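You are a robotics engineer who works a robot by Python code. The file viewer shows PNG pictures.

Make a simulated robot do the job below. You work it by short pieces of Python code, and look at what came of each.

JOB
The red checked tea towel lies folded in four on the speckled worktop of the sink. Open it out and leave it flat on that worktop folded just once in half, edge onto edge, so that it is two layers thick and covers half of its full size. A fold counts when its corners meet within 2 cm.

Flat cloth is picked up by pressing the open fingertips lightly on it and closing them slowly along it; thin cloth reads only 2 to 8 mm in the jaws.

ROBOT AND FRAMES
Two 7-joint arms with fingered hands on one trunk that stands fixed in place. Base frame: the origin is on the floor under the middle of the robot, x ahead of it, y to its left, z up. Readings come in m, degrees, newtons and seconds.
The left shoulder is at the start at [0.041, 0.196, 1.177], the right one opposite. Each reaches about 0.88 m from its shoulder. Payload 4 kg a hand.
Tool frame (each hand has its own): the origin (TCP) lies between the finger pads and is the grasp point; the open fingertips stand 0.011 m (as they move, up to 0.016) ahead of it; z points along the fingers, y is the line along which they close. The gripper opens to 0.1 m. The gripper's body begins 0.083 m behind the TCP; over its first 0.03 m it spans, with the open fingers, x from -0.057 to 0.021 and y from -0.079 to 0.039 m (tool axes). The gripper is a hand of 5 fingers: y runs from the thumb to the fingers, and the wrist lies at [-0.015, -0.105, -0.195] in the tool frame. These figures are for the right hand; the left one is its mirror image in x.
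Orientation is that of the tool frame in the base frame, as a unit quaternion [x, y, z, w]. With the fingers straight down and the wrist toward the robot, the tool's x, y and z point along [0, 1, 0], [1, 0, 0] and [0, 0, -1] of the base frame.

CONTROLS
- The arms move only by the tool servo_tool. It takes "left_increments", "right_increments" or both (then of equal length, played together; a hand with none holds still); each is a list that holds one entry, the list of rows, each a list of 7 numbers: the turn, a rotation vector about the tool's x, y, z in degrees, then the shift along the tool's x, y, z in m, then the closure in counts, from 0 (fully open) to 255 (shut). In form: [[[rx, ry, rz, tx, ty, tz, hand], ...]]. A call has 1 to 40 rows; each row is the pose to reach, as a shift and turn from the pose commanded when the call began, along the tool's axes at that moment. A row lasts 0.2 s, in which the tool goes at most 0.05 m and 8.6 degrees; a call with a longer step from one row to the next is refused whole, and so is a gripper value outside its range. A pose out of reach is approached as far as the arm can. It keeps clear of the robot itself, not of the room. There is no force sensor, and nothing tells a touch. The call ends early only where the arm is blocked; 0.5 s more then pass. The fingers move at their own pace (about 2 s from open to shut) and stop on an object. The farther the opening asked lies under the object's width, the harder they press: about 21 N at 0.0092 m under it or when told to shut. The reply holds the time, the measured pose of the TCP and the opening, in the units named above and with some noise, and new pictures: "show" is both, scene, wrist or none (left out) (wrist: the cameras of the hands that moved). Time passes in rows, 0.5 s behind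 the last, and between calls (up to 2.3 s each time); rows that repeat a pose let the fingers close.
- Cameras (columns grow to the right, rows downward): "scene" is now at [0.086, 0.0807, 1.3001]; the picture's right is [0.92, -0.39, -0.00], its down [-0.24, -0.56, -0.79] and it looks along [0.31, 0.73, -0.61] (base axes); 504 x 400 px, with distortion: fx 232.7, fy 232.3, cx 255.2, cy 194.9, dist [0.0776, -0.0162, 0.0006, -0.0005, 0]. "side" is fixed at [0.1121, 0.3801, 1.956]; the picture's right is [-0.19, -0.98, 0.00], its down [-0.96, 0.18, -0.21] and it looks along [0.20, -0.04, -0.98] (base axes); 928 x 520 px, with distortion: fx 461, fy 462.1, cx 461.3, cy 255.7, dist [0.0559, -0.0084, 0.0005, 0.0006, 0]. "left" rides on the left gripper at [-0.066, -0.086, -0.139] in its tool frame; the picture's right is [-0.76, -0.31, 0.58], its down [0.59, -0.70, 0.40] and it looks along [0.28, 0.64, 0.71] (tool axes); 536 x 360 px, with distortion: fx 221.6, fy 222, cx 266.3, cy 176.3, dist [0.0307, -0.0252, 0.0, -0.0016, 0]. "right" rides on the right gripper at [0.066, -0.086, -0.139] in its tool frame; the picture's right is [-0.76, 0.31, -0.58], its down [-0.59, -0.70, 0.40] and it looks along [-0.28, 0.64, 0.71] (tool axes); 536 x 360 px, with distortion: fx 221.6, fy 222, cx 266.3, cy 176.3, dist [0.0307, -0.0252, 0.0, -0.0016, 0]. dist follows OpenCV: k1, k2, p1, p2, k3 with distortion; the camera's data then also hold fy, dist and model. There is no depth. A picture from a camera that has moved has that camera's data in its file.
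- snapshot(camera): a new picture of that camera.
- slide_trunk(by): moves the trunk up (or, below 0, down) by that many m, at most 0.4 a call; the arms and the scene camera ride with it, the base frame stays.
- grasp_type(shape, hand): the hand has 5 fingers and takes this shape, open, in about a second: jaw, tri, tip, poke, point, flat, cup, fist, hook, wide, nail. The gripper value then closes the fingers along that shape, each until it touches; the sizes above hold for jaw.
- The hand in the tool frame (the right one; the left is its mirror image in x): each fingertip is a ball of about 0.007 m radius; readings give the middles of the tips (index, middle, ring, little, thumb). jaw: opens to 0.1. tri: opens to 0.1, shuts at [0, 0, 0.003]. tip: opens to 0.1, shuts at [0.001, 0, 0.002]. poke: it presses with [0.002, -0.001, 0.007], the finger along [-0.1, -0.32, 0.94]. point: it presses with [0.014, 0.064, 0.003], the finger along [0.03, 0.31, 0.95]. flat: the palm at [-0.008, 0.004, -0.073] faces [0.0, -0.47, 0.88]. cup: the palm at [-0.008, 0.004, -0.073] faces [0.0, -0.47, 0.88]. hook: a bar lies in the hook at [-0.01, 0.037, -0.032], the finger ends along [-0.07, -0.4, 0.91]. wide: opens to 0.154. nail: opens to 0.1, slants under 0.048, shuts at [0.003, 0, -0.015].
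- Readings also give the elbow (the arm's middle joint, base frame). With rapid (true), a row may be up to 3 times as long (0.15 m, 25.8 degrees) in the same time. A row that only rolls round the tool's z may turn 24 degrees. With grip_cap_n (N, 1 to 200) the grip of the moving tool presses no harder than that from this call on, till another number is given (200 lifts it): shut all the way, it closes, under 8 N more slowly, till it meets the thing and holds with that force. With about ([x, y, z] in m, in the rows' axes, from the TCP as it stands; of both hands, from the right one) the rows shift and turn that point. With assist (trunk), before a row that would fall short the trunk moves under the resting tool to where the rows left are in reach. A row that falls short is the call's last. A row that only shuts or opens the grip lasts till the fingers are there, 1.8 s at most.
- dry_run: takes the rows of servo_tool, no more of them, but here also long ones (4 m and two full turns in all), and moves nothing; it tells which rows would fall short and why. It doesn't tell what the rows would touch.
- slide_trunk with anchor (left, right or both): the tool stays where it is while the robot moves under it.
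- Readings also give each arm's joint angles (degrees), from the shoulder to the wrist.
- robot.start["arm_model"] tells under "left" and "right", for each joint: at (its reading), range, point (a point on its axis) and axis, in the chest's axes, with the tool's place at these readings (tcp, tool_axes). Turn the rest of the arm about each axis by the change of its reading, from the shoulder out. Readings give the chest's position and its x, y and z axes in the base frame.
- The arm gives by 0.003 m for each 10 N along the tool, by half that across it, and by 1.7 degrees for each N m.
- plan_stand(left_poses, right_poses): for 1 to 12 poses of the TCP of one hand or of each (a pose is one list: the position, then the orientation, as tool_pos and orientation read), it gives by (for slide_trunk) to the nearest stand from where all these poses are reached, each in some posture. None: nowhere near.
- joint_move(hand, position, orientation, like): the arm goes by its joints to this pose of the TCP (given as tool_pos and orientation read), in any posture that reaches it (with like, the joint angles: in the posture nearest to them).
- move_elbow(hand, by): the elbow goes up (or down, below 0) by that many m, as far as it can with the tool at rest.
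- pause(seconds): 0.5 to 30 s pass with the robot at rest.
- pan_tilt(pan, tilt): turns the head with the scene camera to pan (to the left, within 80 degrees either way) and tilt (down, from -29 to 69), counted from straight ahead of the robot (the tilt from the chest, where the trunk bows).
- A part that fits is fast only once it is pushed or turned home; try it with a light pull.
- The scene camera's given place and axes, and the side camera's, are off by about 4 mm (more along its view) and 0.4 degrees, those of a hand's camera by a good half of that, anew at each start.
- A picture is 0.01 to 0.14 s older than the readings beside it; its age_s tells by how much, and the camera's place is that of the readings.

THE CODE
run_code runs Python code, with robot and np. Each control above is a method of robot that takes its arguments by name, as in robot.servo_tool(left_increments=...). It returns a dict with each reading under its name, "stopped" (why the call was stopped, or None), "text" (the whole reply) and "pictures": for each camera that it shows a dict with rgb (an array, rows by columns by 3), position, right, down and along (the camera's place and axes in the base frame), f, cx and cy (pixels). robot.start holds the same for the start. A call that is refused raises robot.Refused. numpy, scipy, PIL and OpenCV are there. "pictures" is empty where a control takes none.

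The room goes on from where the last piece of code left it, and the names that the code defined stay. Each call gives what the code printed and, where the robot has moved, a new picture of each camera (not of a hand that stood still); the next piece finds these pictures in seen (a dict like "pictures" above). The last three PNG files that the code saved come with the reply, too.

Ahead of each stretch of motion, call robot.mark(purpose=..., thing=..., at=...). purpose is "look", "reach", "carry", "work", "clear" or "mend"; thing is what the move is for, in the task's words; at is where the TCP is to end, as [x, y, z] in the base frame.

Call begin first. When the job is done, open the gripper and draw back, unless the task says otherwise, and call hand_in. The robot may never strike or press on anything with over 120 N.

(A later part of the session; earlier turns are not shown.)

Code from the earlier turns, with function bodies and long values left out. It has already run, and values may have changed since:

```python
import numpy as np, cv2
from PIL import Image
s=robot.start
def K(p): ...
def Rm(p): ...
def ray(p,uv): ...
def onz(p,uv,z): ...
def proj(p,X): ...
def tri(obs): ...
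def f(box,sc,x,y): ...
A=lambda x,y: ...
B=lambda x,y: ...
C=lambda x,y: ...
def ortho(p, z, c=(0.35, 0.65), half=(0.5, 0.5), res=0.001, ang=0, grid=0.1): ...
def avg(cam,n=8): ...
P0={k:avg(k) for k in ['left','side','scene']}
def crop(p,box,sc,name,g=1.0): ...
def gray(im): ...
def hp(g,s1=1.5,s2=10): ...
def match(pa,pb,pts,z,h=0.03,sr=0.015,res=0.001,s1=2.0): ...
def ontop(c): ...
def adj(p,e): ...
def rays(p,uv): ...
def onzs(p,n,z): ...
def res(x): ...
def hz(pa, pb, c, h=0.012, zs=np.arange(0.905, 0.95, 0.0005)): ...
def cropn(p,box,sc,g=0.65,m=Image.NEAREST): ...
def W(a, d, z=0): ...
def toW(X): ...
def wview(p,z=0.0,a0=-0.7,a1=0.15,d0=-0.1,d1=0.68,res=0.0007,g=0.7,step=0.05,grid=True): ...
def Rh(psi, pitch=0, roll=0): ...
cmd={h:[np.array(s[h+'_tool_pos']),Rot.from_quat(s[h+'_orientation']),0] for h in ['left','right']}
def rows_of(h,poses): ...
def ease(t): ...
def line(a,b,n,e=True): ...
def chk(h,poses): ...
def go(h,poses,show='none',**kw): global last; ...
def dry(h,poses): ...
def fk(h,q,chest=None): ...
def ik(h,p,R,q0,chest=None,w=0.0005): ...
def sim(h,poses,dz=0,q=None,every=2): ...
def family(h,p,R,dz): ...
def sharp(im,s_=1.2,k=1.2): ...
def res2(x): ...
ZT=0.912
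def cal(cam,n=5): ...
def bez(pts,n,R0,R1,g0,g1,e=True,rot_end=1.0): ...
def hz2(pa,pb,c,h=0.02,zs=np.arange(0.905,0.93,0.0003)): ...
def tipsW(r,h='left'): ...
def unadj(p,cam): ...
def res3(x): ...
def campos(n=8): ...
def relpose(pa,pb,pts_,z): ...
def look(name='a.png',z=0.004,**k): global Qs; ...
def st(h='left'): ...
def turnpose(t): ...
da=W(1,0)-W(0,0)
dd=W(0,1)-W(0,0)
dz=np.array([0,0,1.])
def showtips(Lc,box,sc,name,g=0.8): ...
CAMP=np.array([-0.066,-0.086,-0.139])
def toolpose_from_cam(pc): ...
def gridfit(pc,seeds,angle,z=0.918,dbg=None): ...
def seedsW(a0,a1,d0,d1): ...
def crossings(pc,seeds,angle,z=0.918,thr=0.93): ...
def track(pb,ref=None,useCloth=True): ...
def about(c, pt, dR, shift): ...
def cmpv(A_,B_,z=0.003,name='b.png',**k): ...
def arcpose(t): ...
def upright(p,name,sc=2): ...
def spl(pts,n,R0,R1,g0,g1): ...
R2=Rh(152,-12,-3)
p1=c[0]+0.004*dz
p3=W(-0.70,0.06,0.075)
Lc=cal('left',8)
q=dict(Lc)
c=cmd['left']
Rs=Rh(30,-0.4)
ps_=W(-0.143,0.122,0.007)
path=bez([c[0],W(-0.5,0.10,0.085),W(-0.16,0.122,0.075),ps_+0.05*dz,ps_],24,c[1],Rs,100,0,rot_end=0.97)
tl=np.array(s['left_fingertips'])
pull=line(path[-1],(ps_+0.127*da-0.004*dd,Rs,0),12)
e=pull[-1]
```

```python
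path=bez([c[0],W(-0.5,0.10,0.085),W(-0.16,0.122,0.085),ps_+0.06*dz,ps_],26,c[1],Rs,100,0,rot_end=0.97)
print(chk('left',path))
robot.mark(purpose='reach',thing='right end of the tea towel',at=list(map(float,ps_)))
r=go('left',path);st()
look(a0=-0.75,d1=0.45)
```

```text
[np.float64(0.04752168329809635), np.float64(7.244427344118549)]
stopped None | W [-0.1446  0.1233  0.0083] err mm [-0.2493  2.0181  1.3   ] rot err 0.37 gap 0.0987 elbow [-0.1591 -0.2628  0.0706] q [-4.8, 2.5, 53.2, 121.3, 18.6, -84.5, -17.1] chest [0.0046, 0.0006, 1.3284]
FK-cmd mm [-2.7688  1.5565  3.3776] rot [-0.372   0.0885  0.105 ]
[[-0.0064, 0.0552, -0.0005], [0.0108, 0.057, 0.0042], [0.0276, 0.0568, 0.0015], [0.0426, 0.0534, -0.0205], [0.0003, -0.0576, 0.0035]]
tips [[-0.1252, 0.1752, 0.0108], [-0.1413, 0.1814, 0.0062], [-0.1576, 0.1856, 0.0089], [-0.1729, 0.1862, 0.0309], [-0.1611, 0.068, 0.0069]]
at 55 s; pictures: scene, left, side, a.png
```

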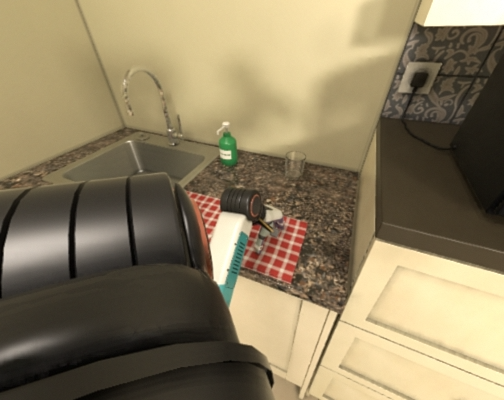

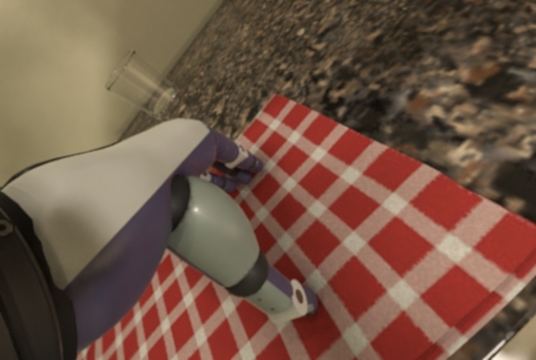

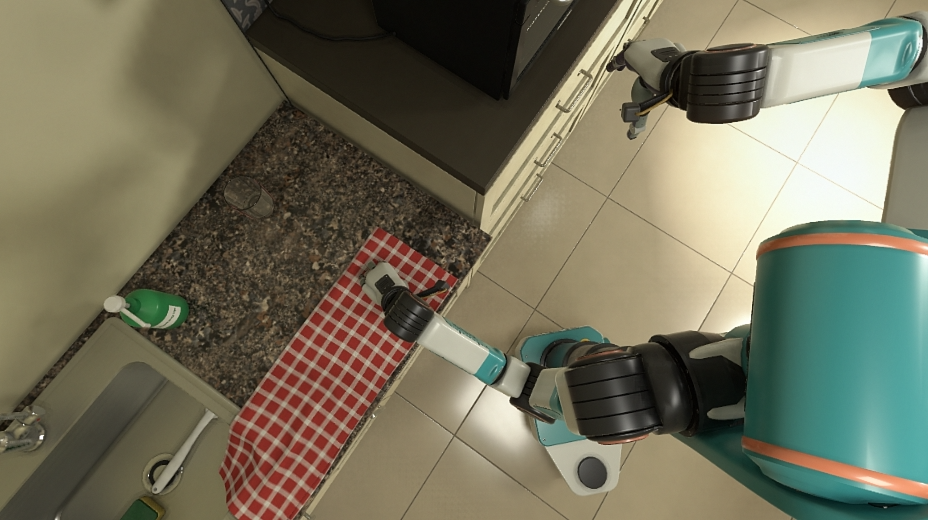

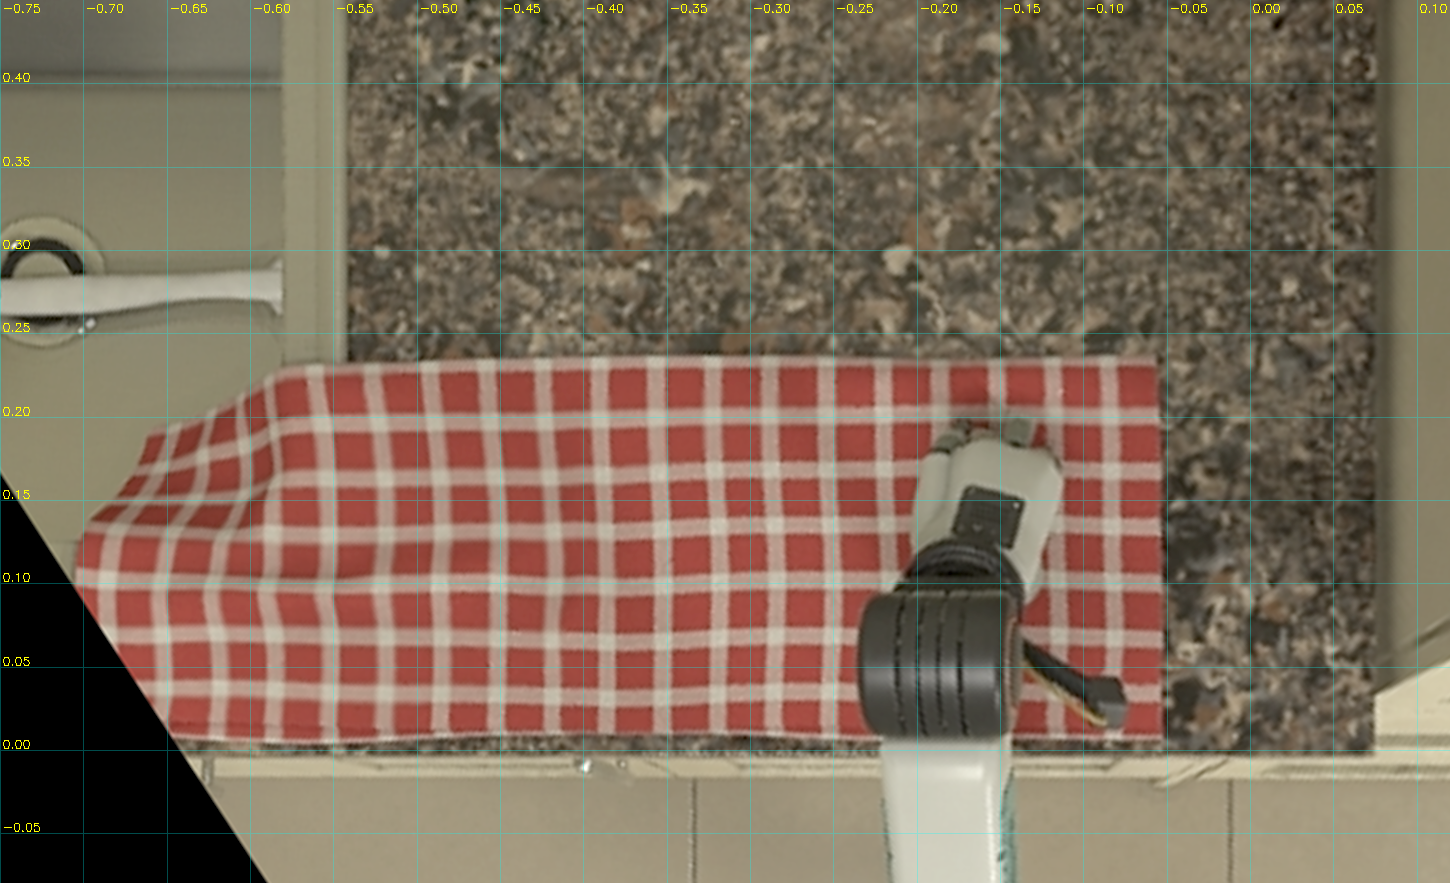

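```python
c=cmd['left']
e=(c[0]+0.12*da-0.004*dd,c[1],0)
robot.mark(purpose='work',thing='red checked tea towel',at=list(map(float,e[0])))
r=go('left',line(c,e,12));st()
look(a0=-0.7,d1=0.35)
Lc=cal('left',4);upright(Lc,'b.png')
```

```text
stopped None | W [-0.0251  0.1206  0.0105] err mm [0.3263 3.2994 3.5   ] rot err 0.25 gap 0.0979 elbow [-0.2075 -0.2382  0.083 ] q [-8.8, 12.9, 25.2, 122.1, 8.8, -81.7, 13.2] chest [0.0047, 0.0007, 1.3287]
FK-cmd mm [-2.8646  2.7138  3.4218] rot [-0.2319  0.0836 -0.0303]
[[-0.0064, 0.0552, -0.0005], [0.0119, 0.0572, 0.003], [0.0276, 0.0568, 0.0015], [0.0426, 0.0534, -0.0205], [0.0002, -0.057, 0.003]]
tips [[-0.0054, 0.1724, 0.0108], [-0.0226, 0.179, 0.0073], [-0.0379, 0.1827, 0.0088], [-0.0532, 0.1834, 0.0308], [-0.0408, 0.0657, 0.0076]]
at 58 s; pictures: scene, left, side, a.png, b.png
```

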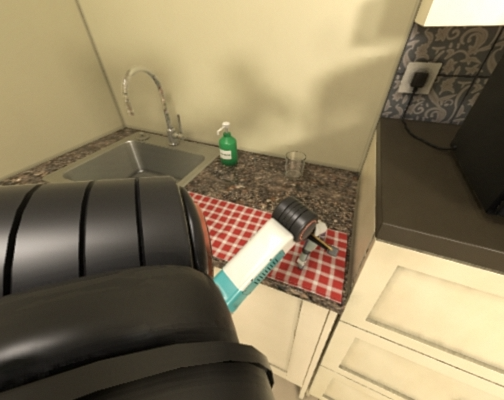

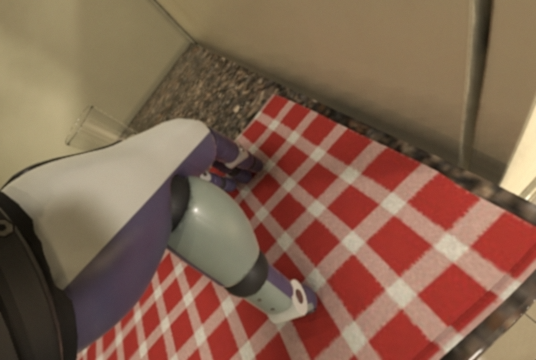

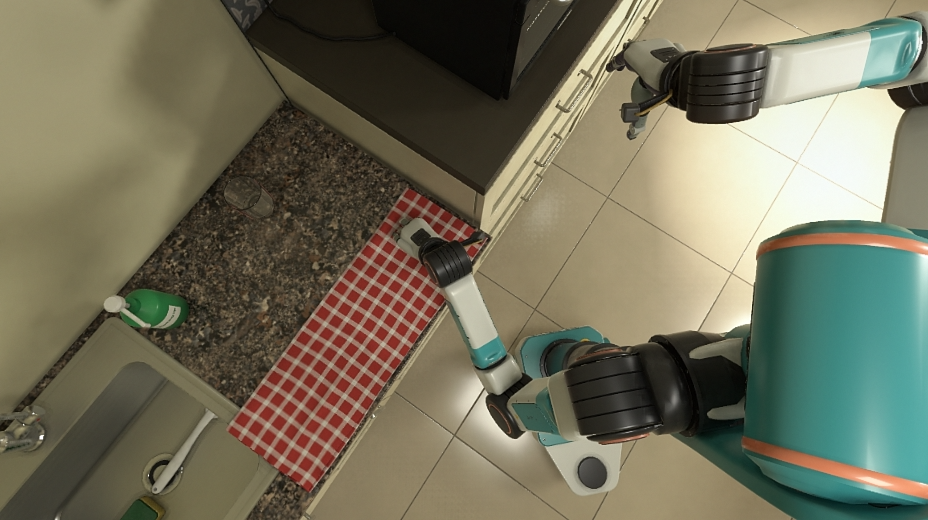

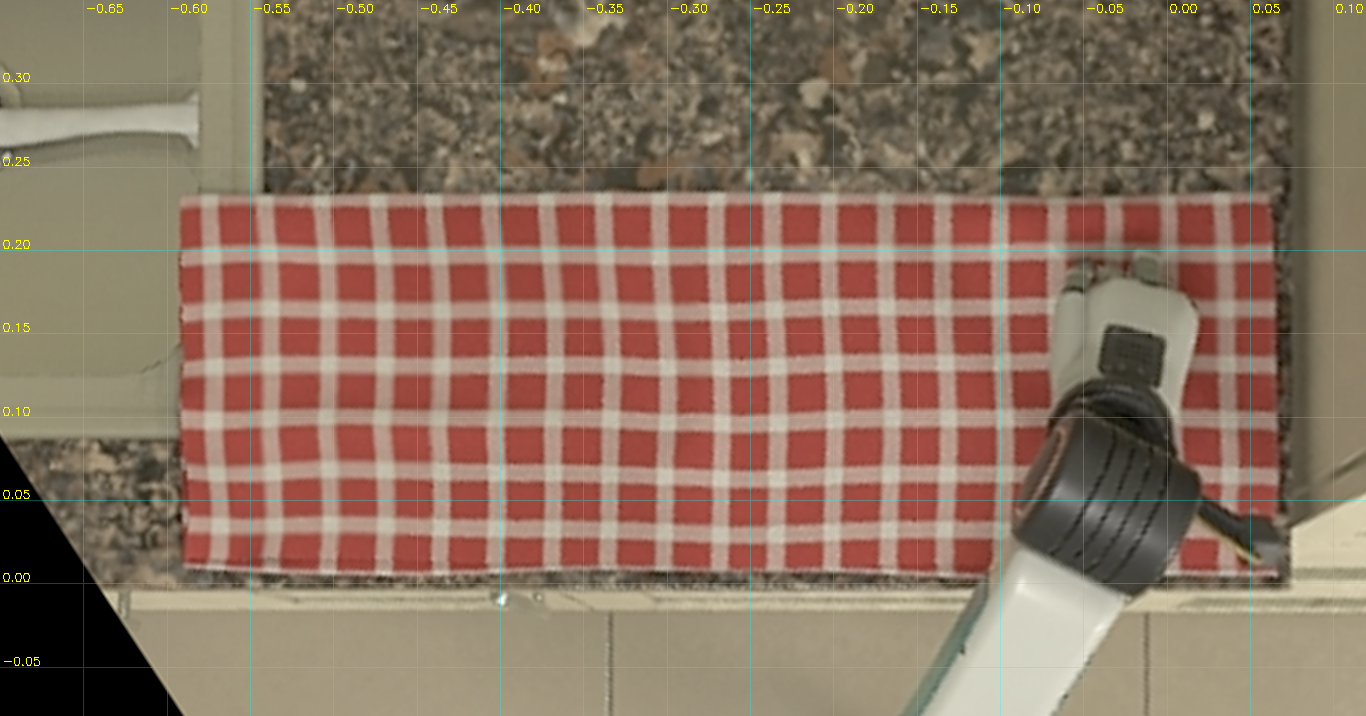

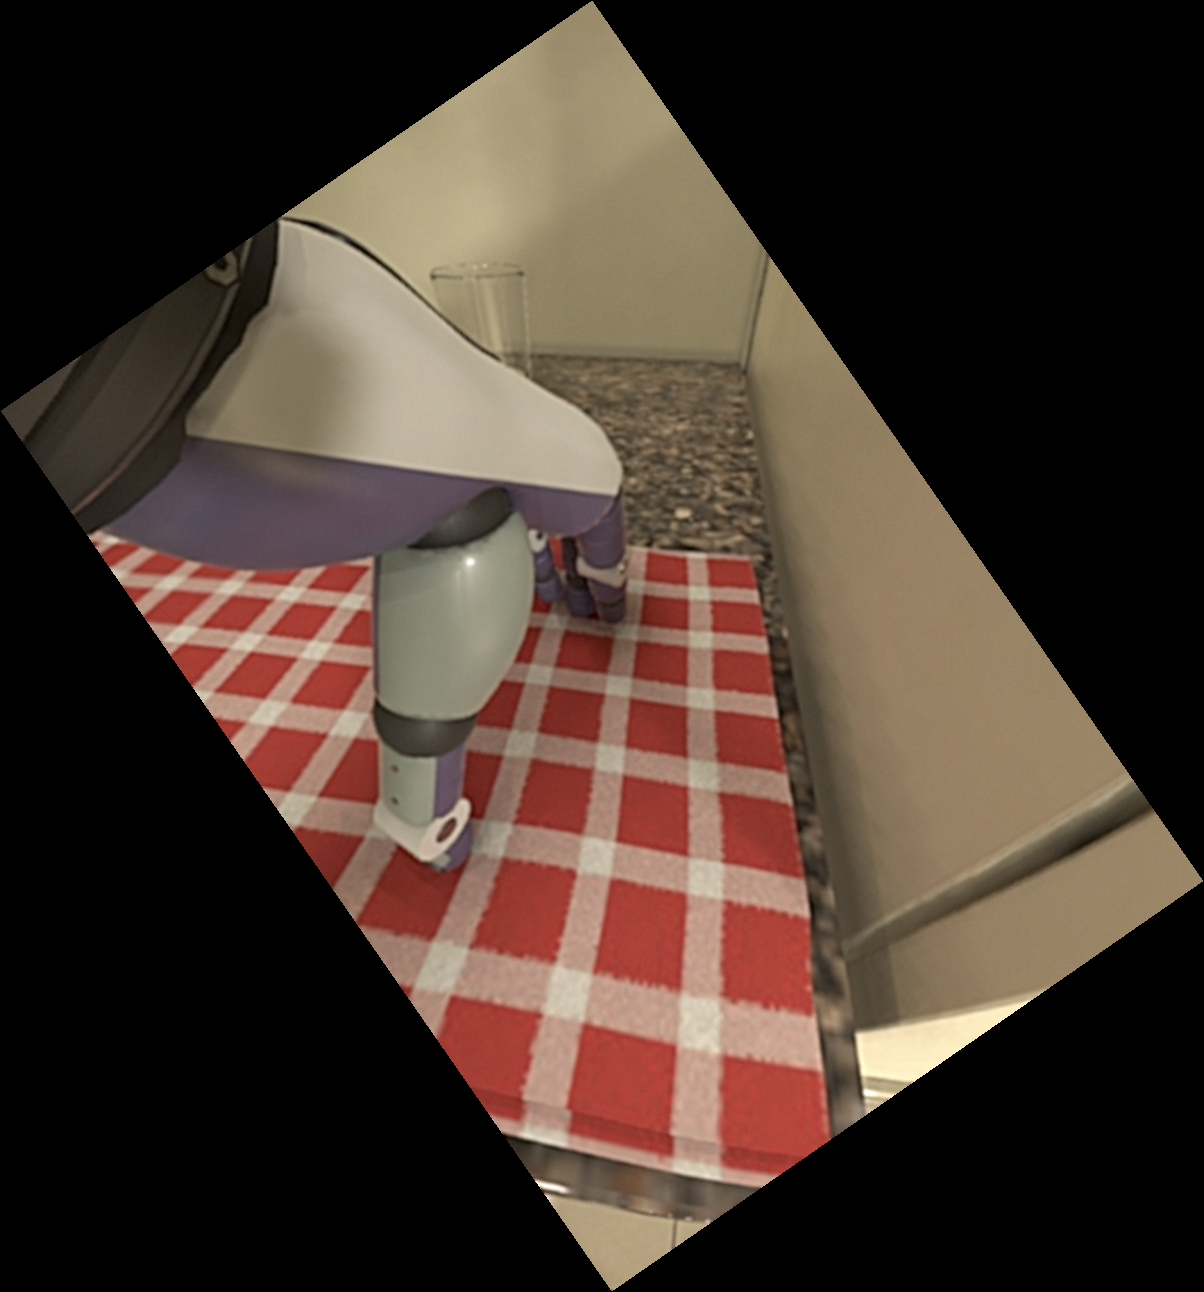

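```python
Lc=cal('left',6);q=dict(Lc);q['rgb']=sharp(q['rgb'],k=0.8)
Image.fromarray(np.hstack([wview(q,0.0,a0=-0.02,a1=0.11,d0=-0.02,d1=0.26,res=0.00028,step=0.01,g=0.75),wview(cal('side',6),0.002,a0=-0.62,a1=-0.49,d0=-0.02,d1=0.26,res=0.00028,step=0.01,g=0.7)])).save('b.png')
```

```text
at 58 s; pictures: b.png
```

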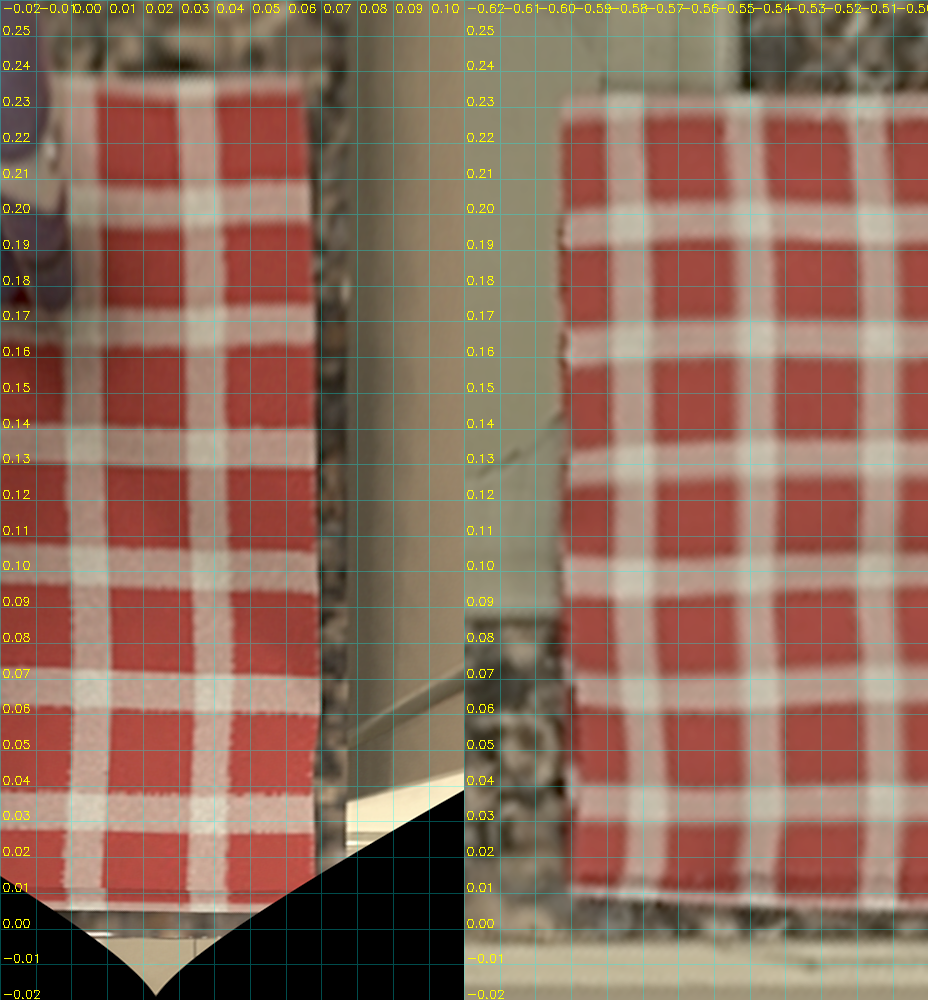

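```python
c=cmd['left']
e=(c[0]+0.0095*da-0.002*dd,c[1],0)
robot.mark(purpose='work',thing='red checked tea towel',at=list(map(float,e[0])))
r=go('left',line(c,e,3));st()
c=cmd['left']
up=(W(-0.09,0.10,0.19),Rh(25,0),0)
path=bez([c[0],c[0]+0.10*dz,up[0]],9,c[1],up[1],0,0);print(chk('left',path),dry('left',path)['text'].split('\n')[0])
robot.mark(purpose='clear',thing='red checked tea towel',at=list(map(float,up[0])))
r=go('left',path)
look(a0=-0.7,d1=0.62)
Lc=cal('left',6);upright(Lc,'b.png')
cropn(avg('scene',4),(160,110,380,320),5,g=.85,m=Image.BICUBIC).save('c.png')
```

```text
stopped None | W [-0.0149  0.118   0.0104] err mm [0.423  2.4311 3.4   ] rot err 0.36 gap 0.0998 elbow [-0.1956 -0.2389  0.0807] q [-8.0, 12.2, 23.8, 122.2, 7.2, -81.9, 13.8] chest [0.0046, 0.0006, 1.3288]
FK-cmd mm [-2.0369  2.7687  4.0006] rot [-0.4811  0.0851 -0.0298]
[[-0.0064, 0.0552, -0.0005], [0.0112, 0.057, 0.0037], [0.0276, 0.0568, 0.0015], [0.0426, 0.0534, -0.0205], [0.0005, -0.0585, 0.003]]
tips [[0.0049, 0.1704, 0.0116], [-0.0116, 0.1767, 0.0074], [-0.0275, 0.1808, 0.0096], [-0.0429, 0.1813, 0.0316], [-0.0311, 0.0624, 0.0079]]
[np.float64(0.03302861440004409), np.float64(0.8325537550128664)] every row is in reach
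stopped None | W [-0.0902  0.1028  0.1893] err mm [ 1.8304  2.1512 -0.7   ] rot err 0.26 gap 0.0995 elbow [-0.2741 -0.1426  0.1412] q [-6.0, 33.0, 42.7, 138.6, 37.0, -109.7, 17.2] chest [0.0051, 0.001, 1.3285]
at 61 s; pictures: scene, left, side, a.png, b.png, c.png
```

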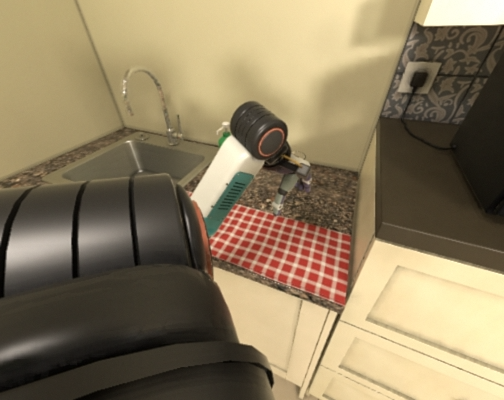

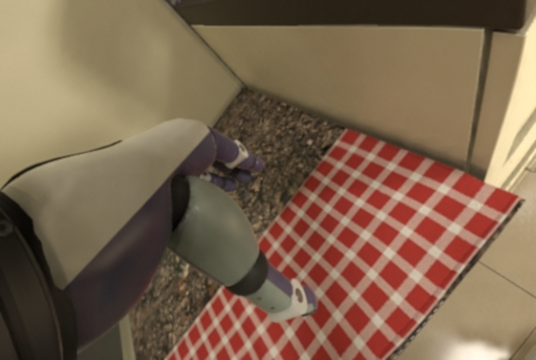

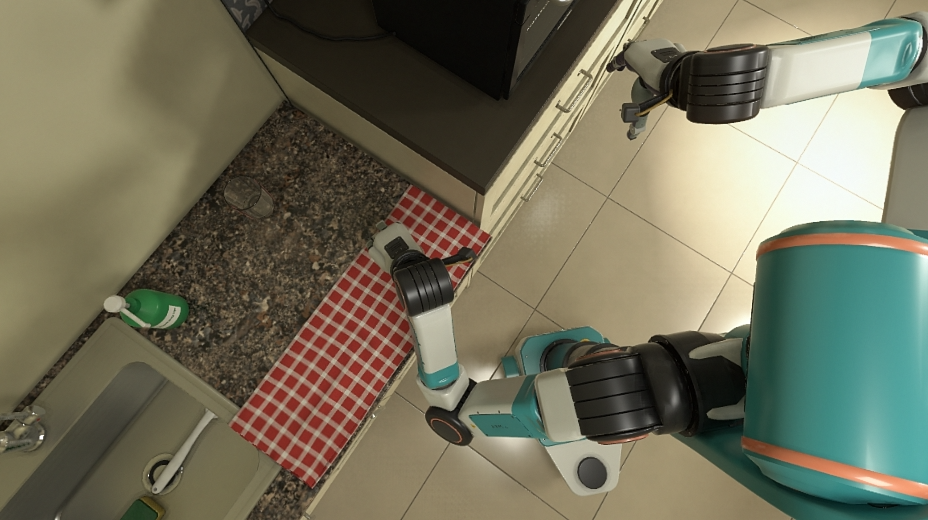

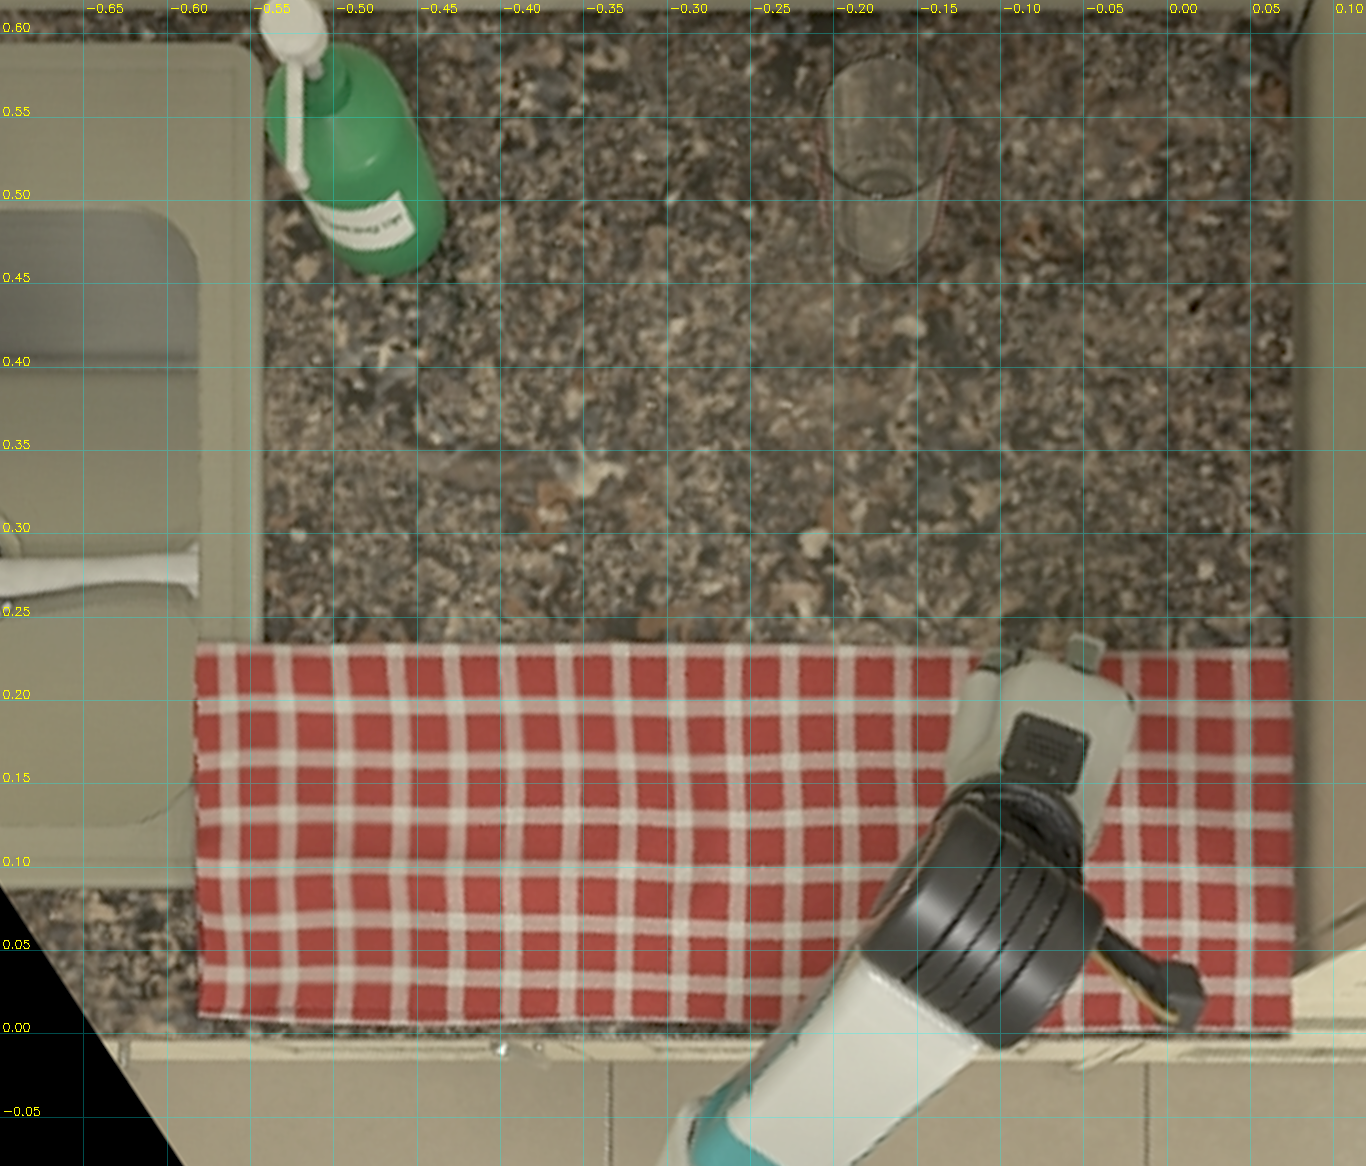

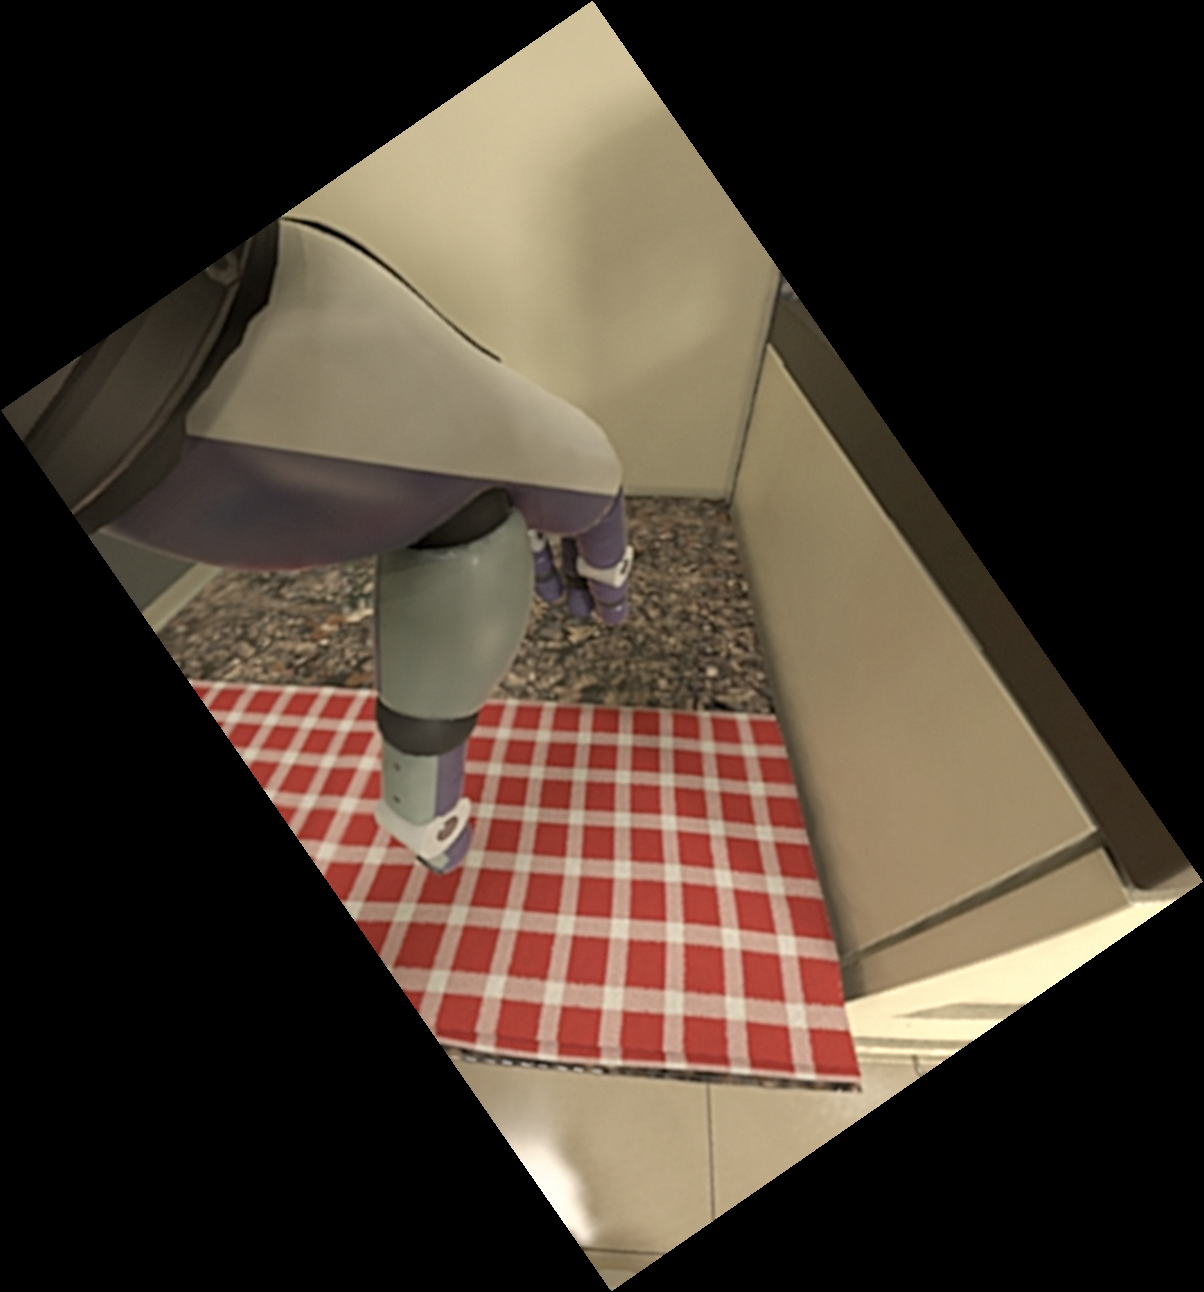

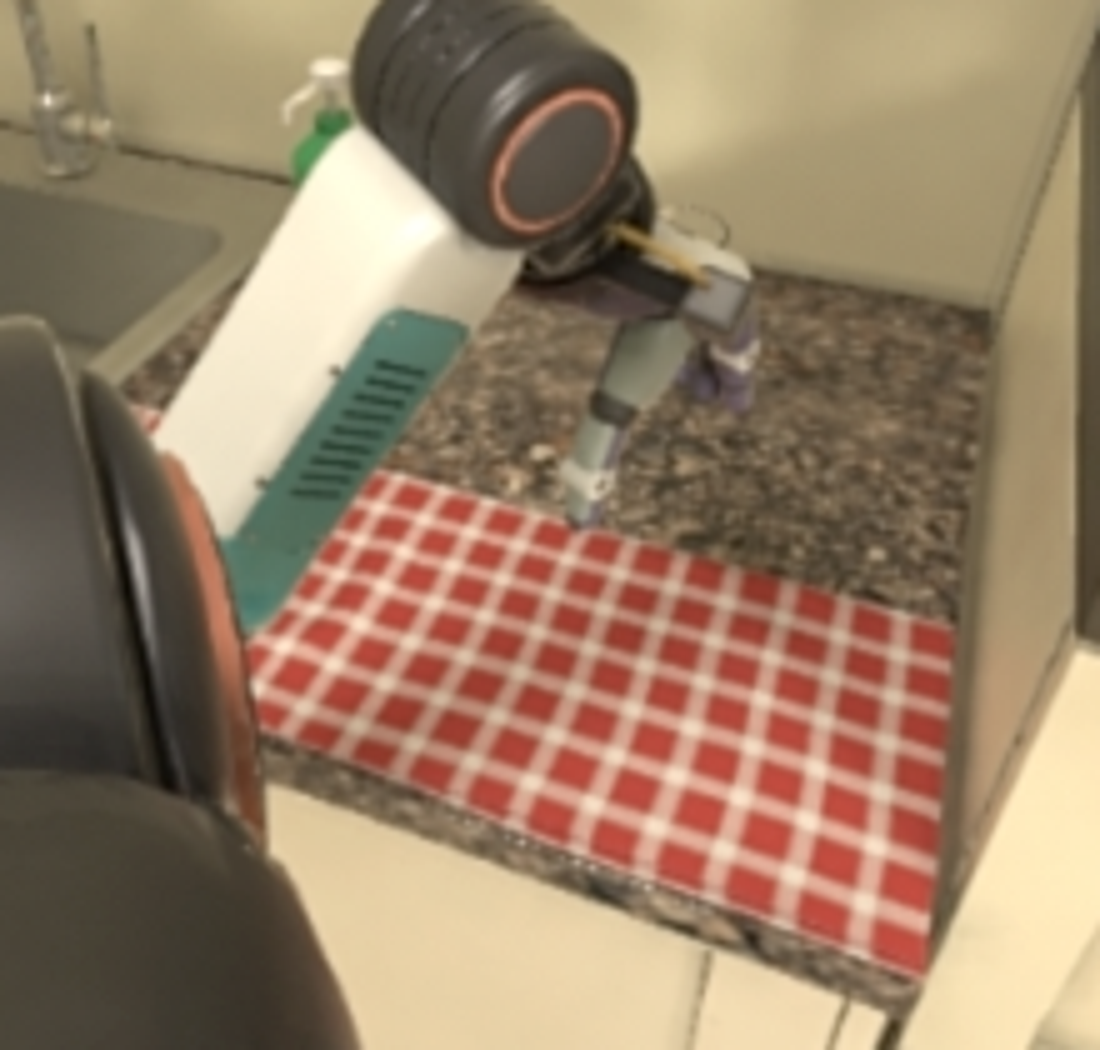

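```python
Sd=cal('side',10);q=dict(Lc);q['rgb']=sharp(q['rgb'],k=0.8);q2=dict(Sd);q2['rgb']=sharp(Sd['rgb'],k=0.6)
Image.fromarray(np.hstack([wview(q2,0.0,a0=-0.61,a1=-0.51,d0=-0.02,d1=0.08,res=0.00016,step=0.01,g=0.7),wview(q,0.0,a0=0.0,a1=0.1,d0=-0.02,d1=0.08,res=0.00016,step=0.01,g=0.75)])).save('a.png')
dif=np.clip(128+2*(Sd['rgb'].astype(int)-P0['side']['rgb']),0,255).astype('u1')
Image.fromarray(dif[:,:620]).resize((1240,1040)).save('b.png')
```

```text
at 61 s; pictures: a.png, b.png
```

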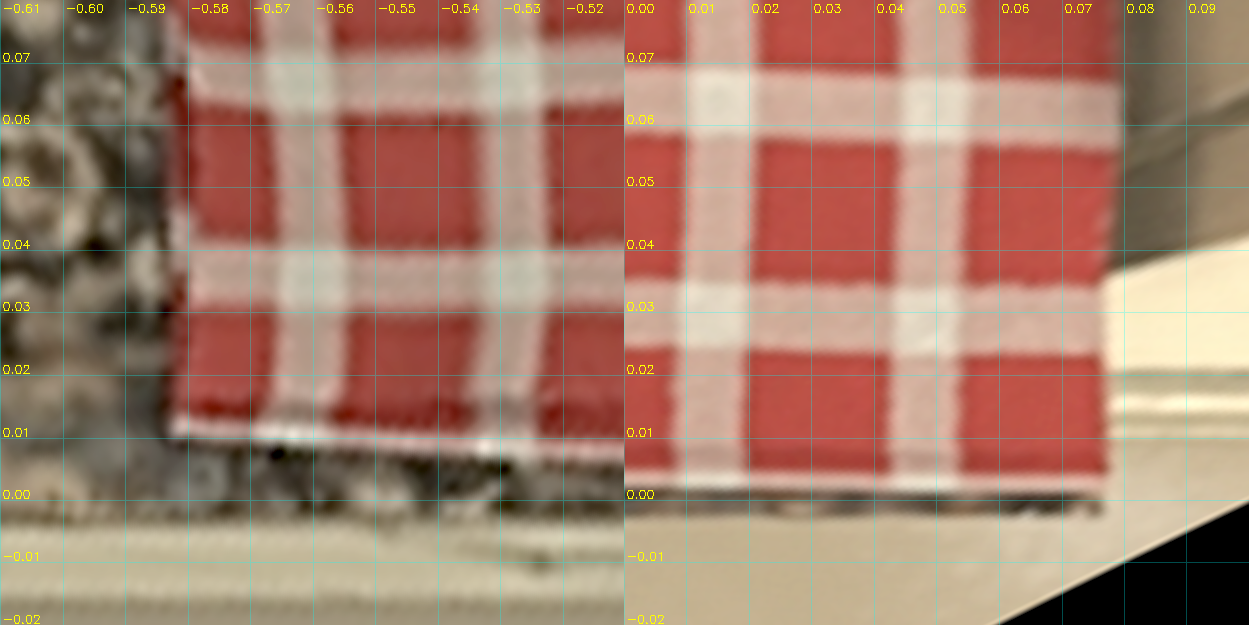

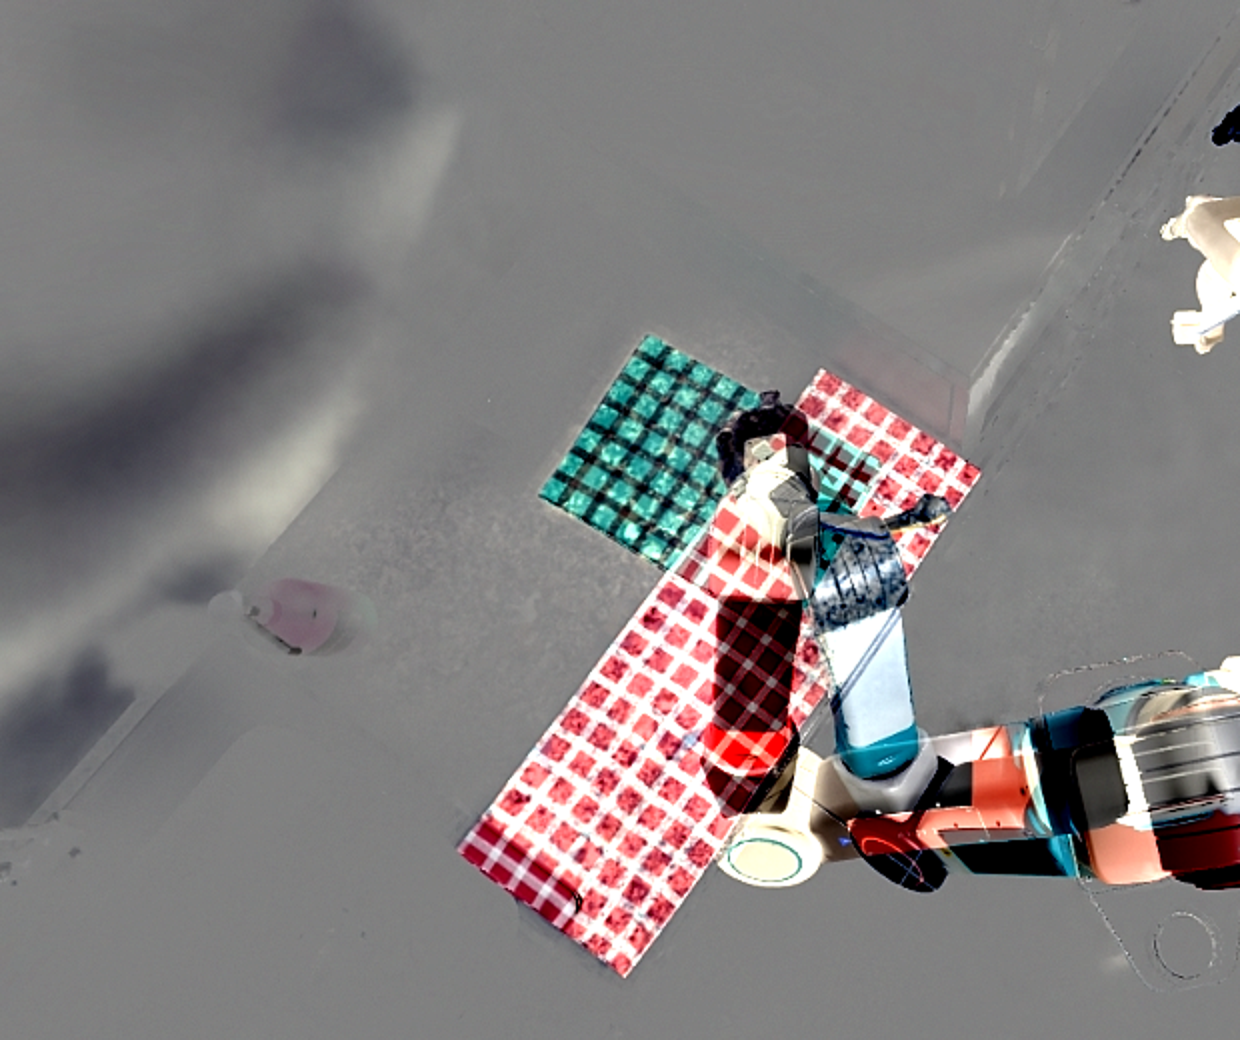

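Request:
hand_in()

```text
Handed in.
```

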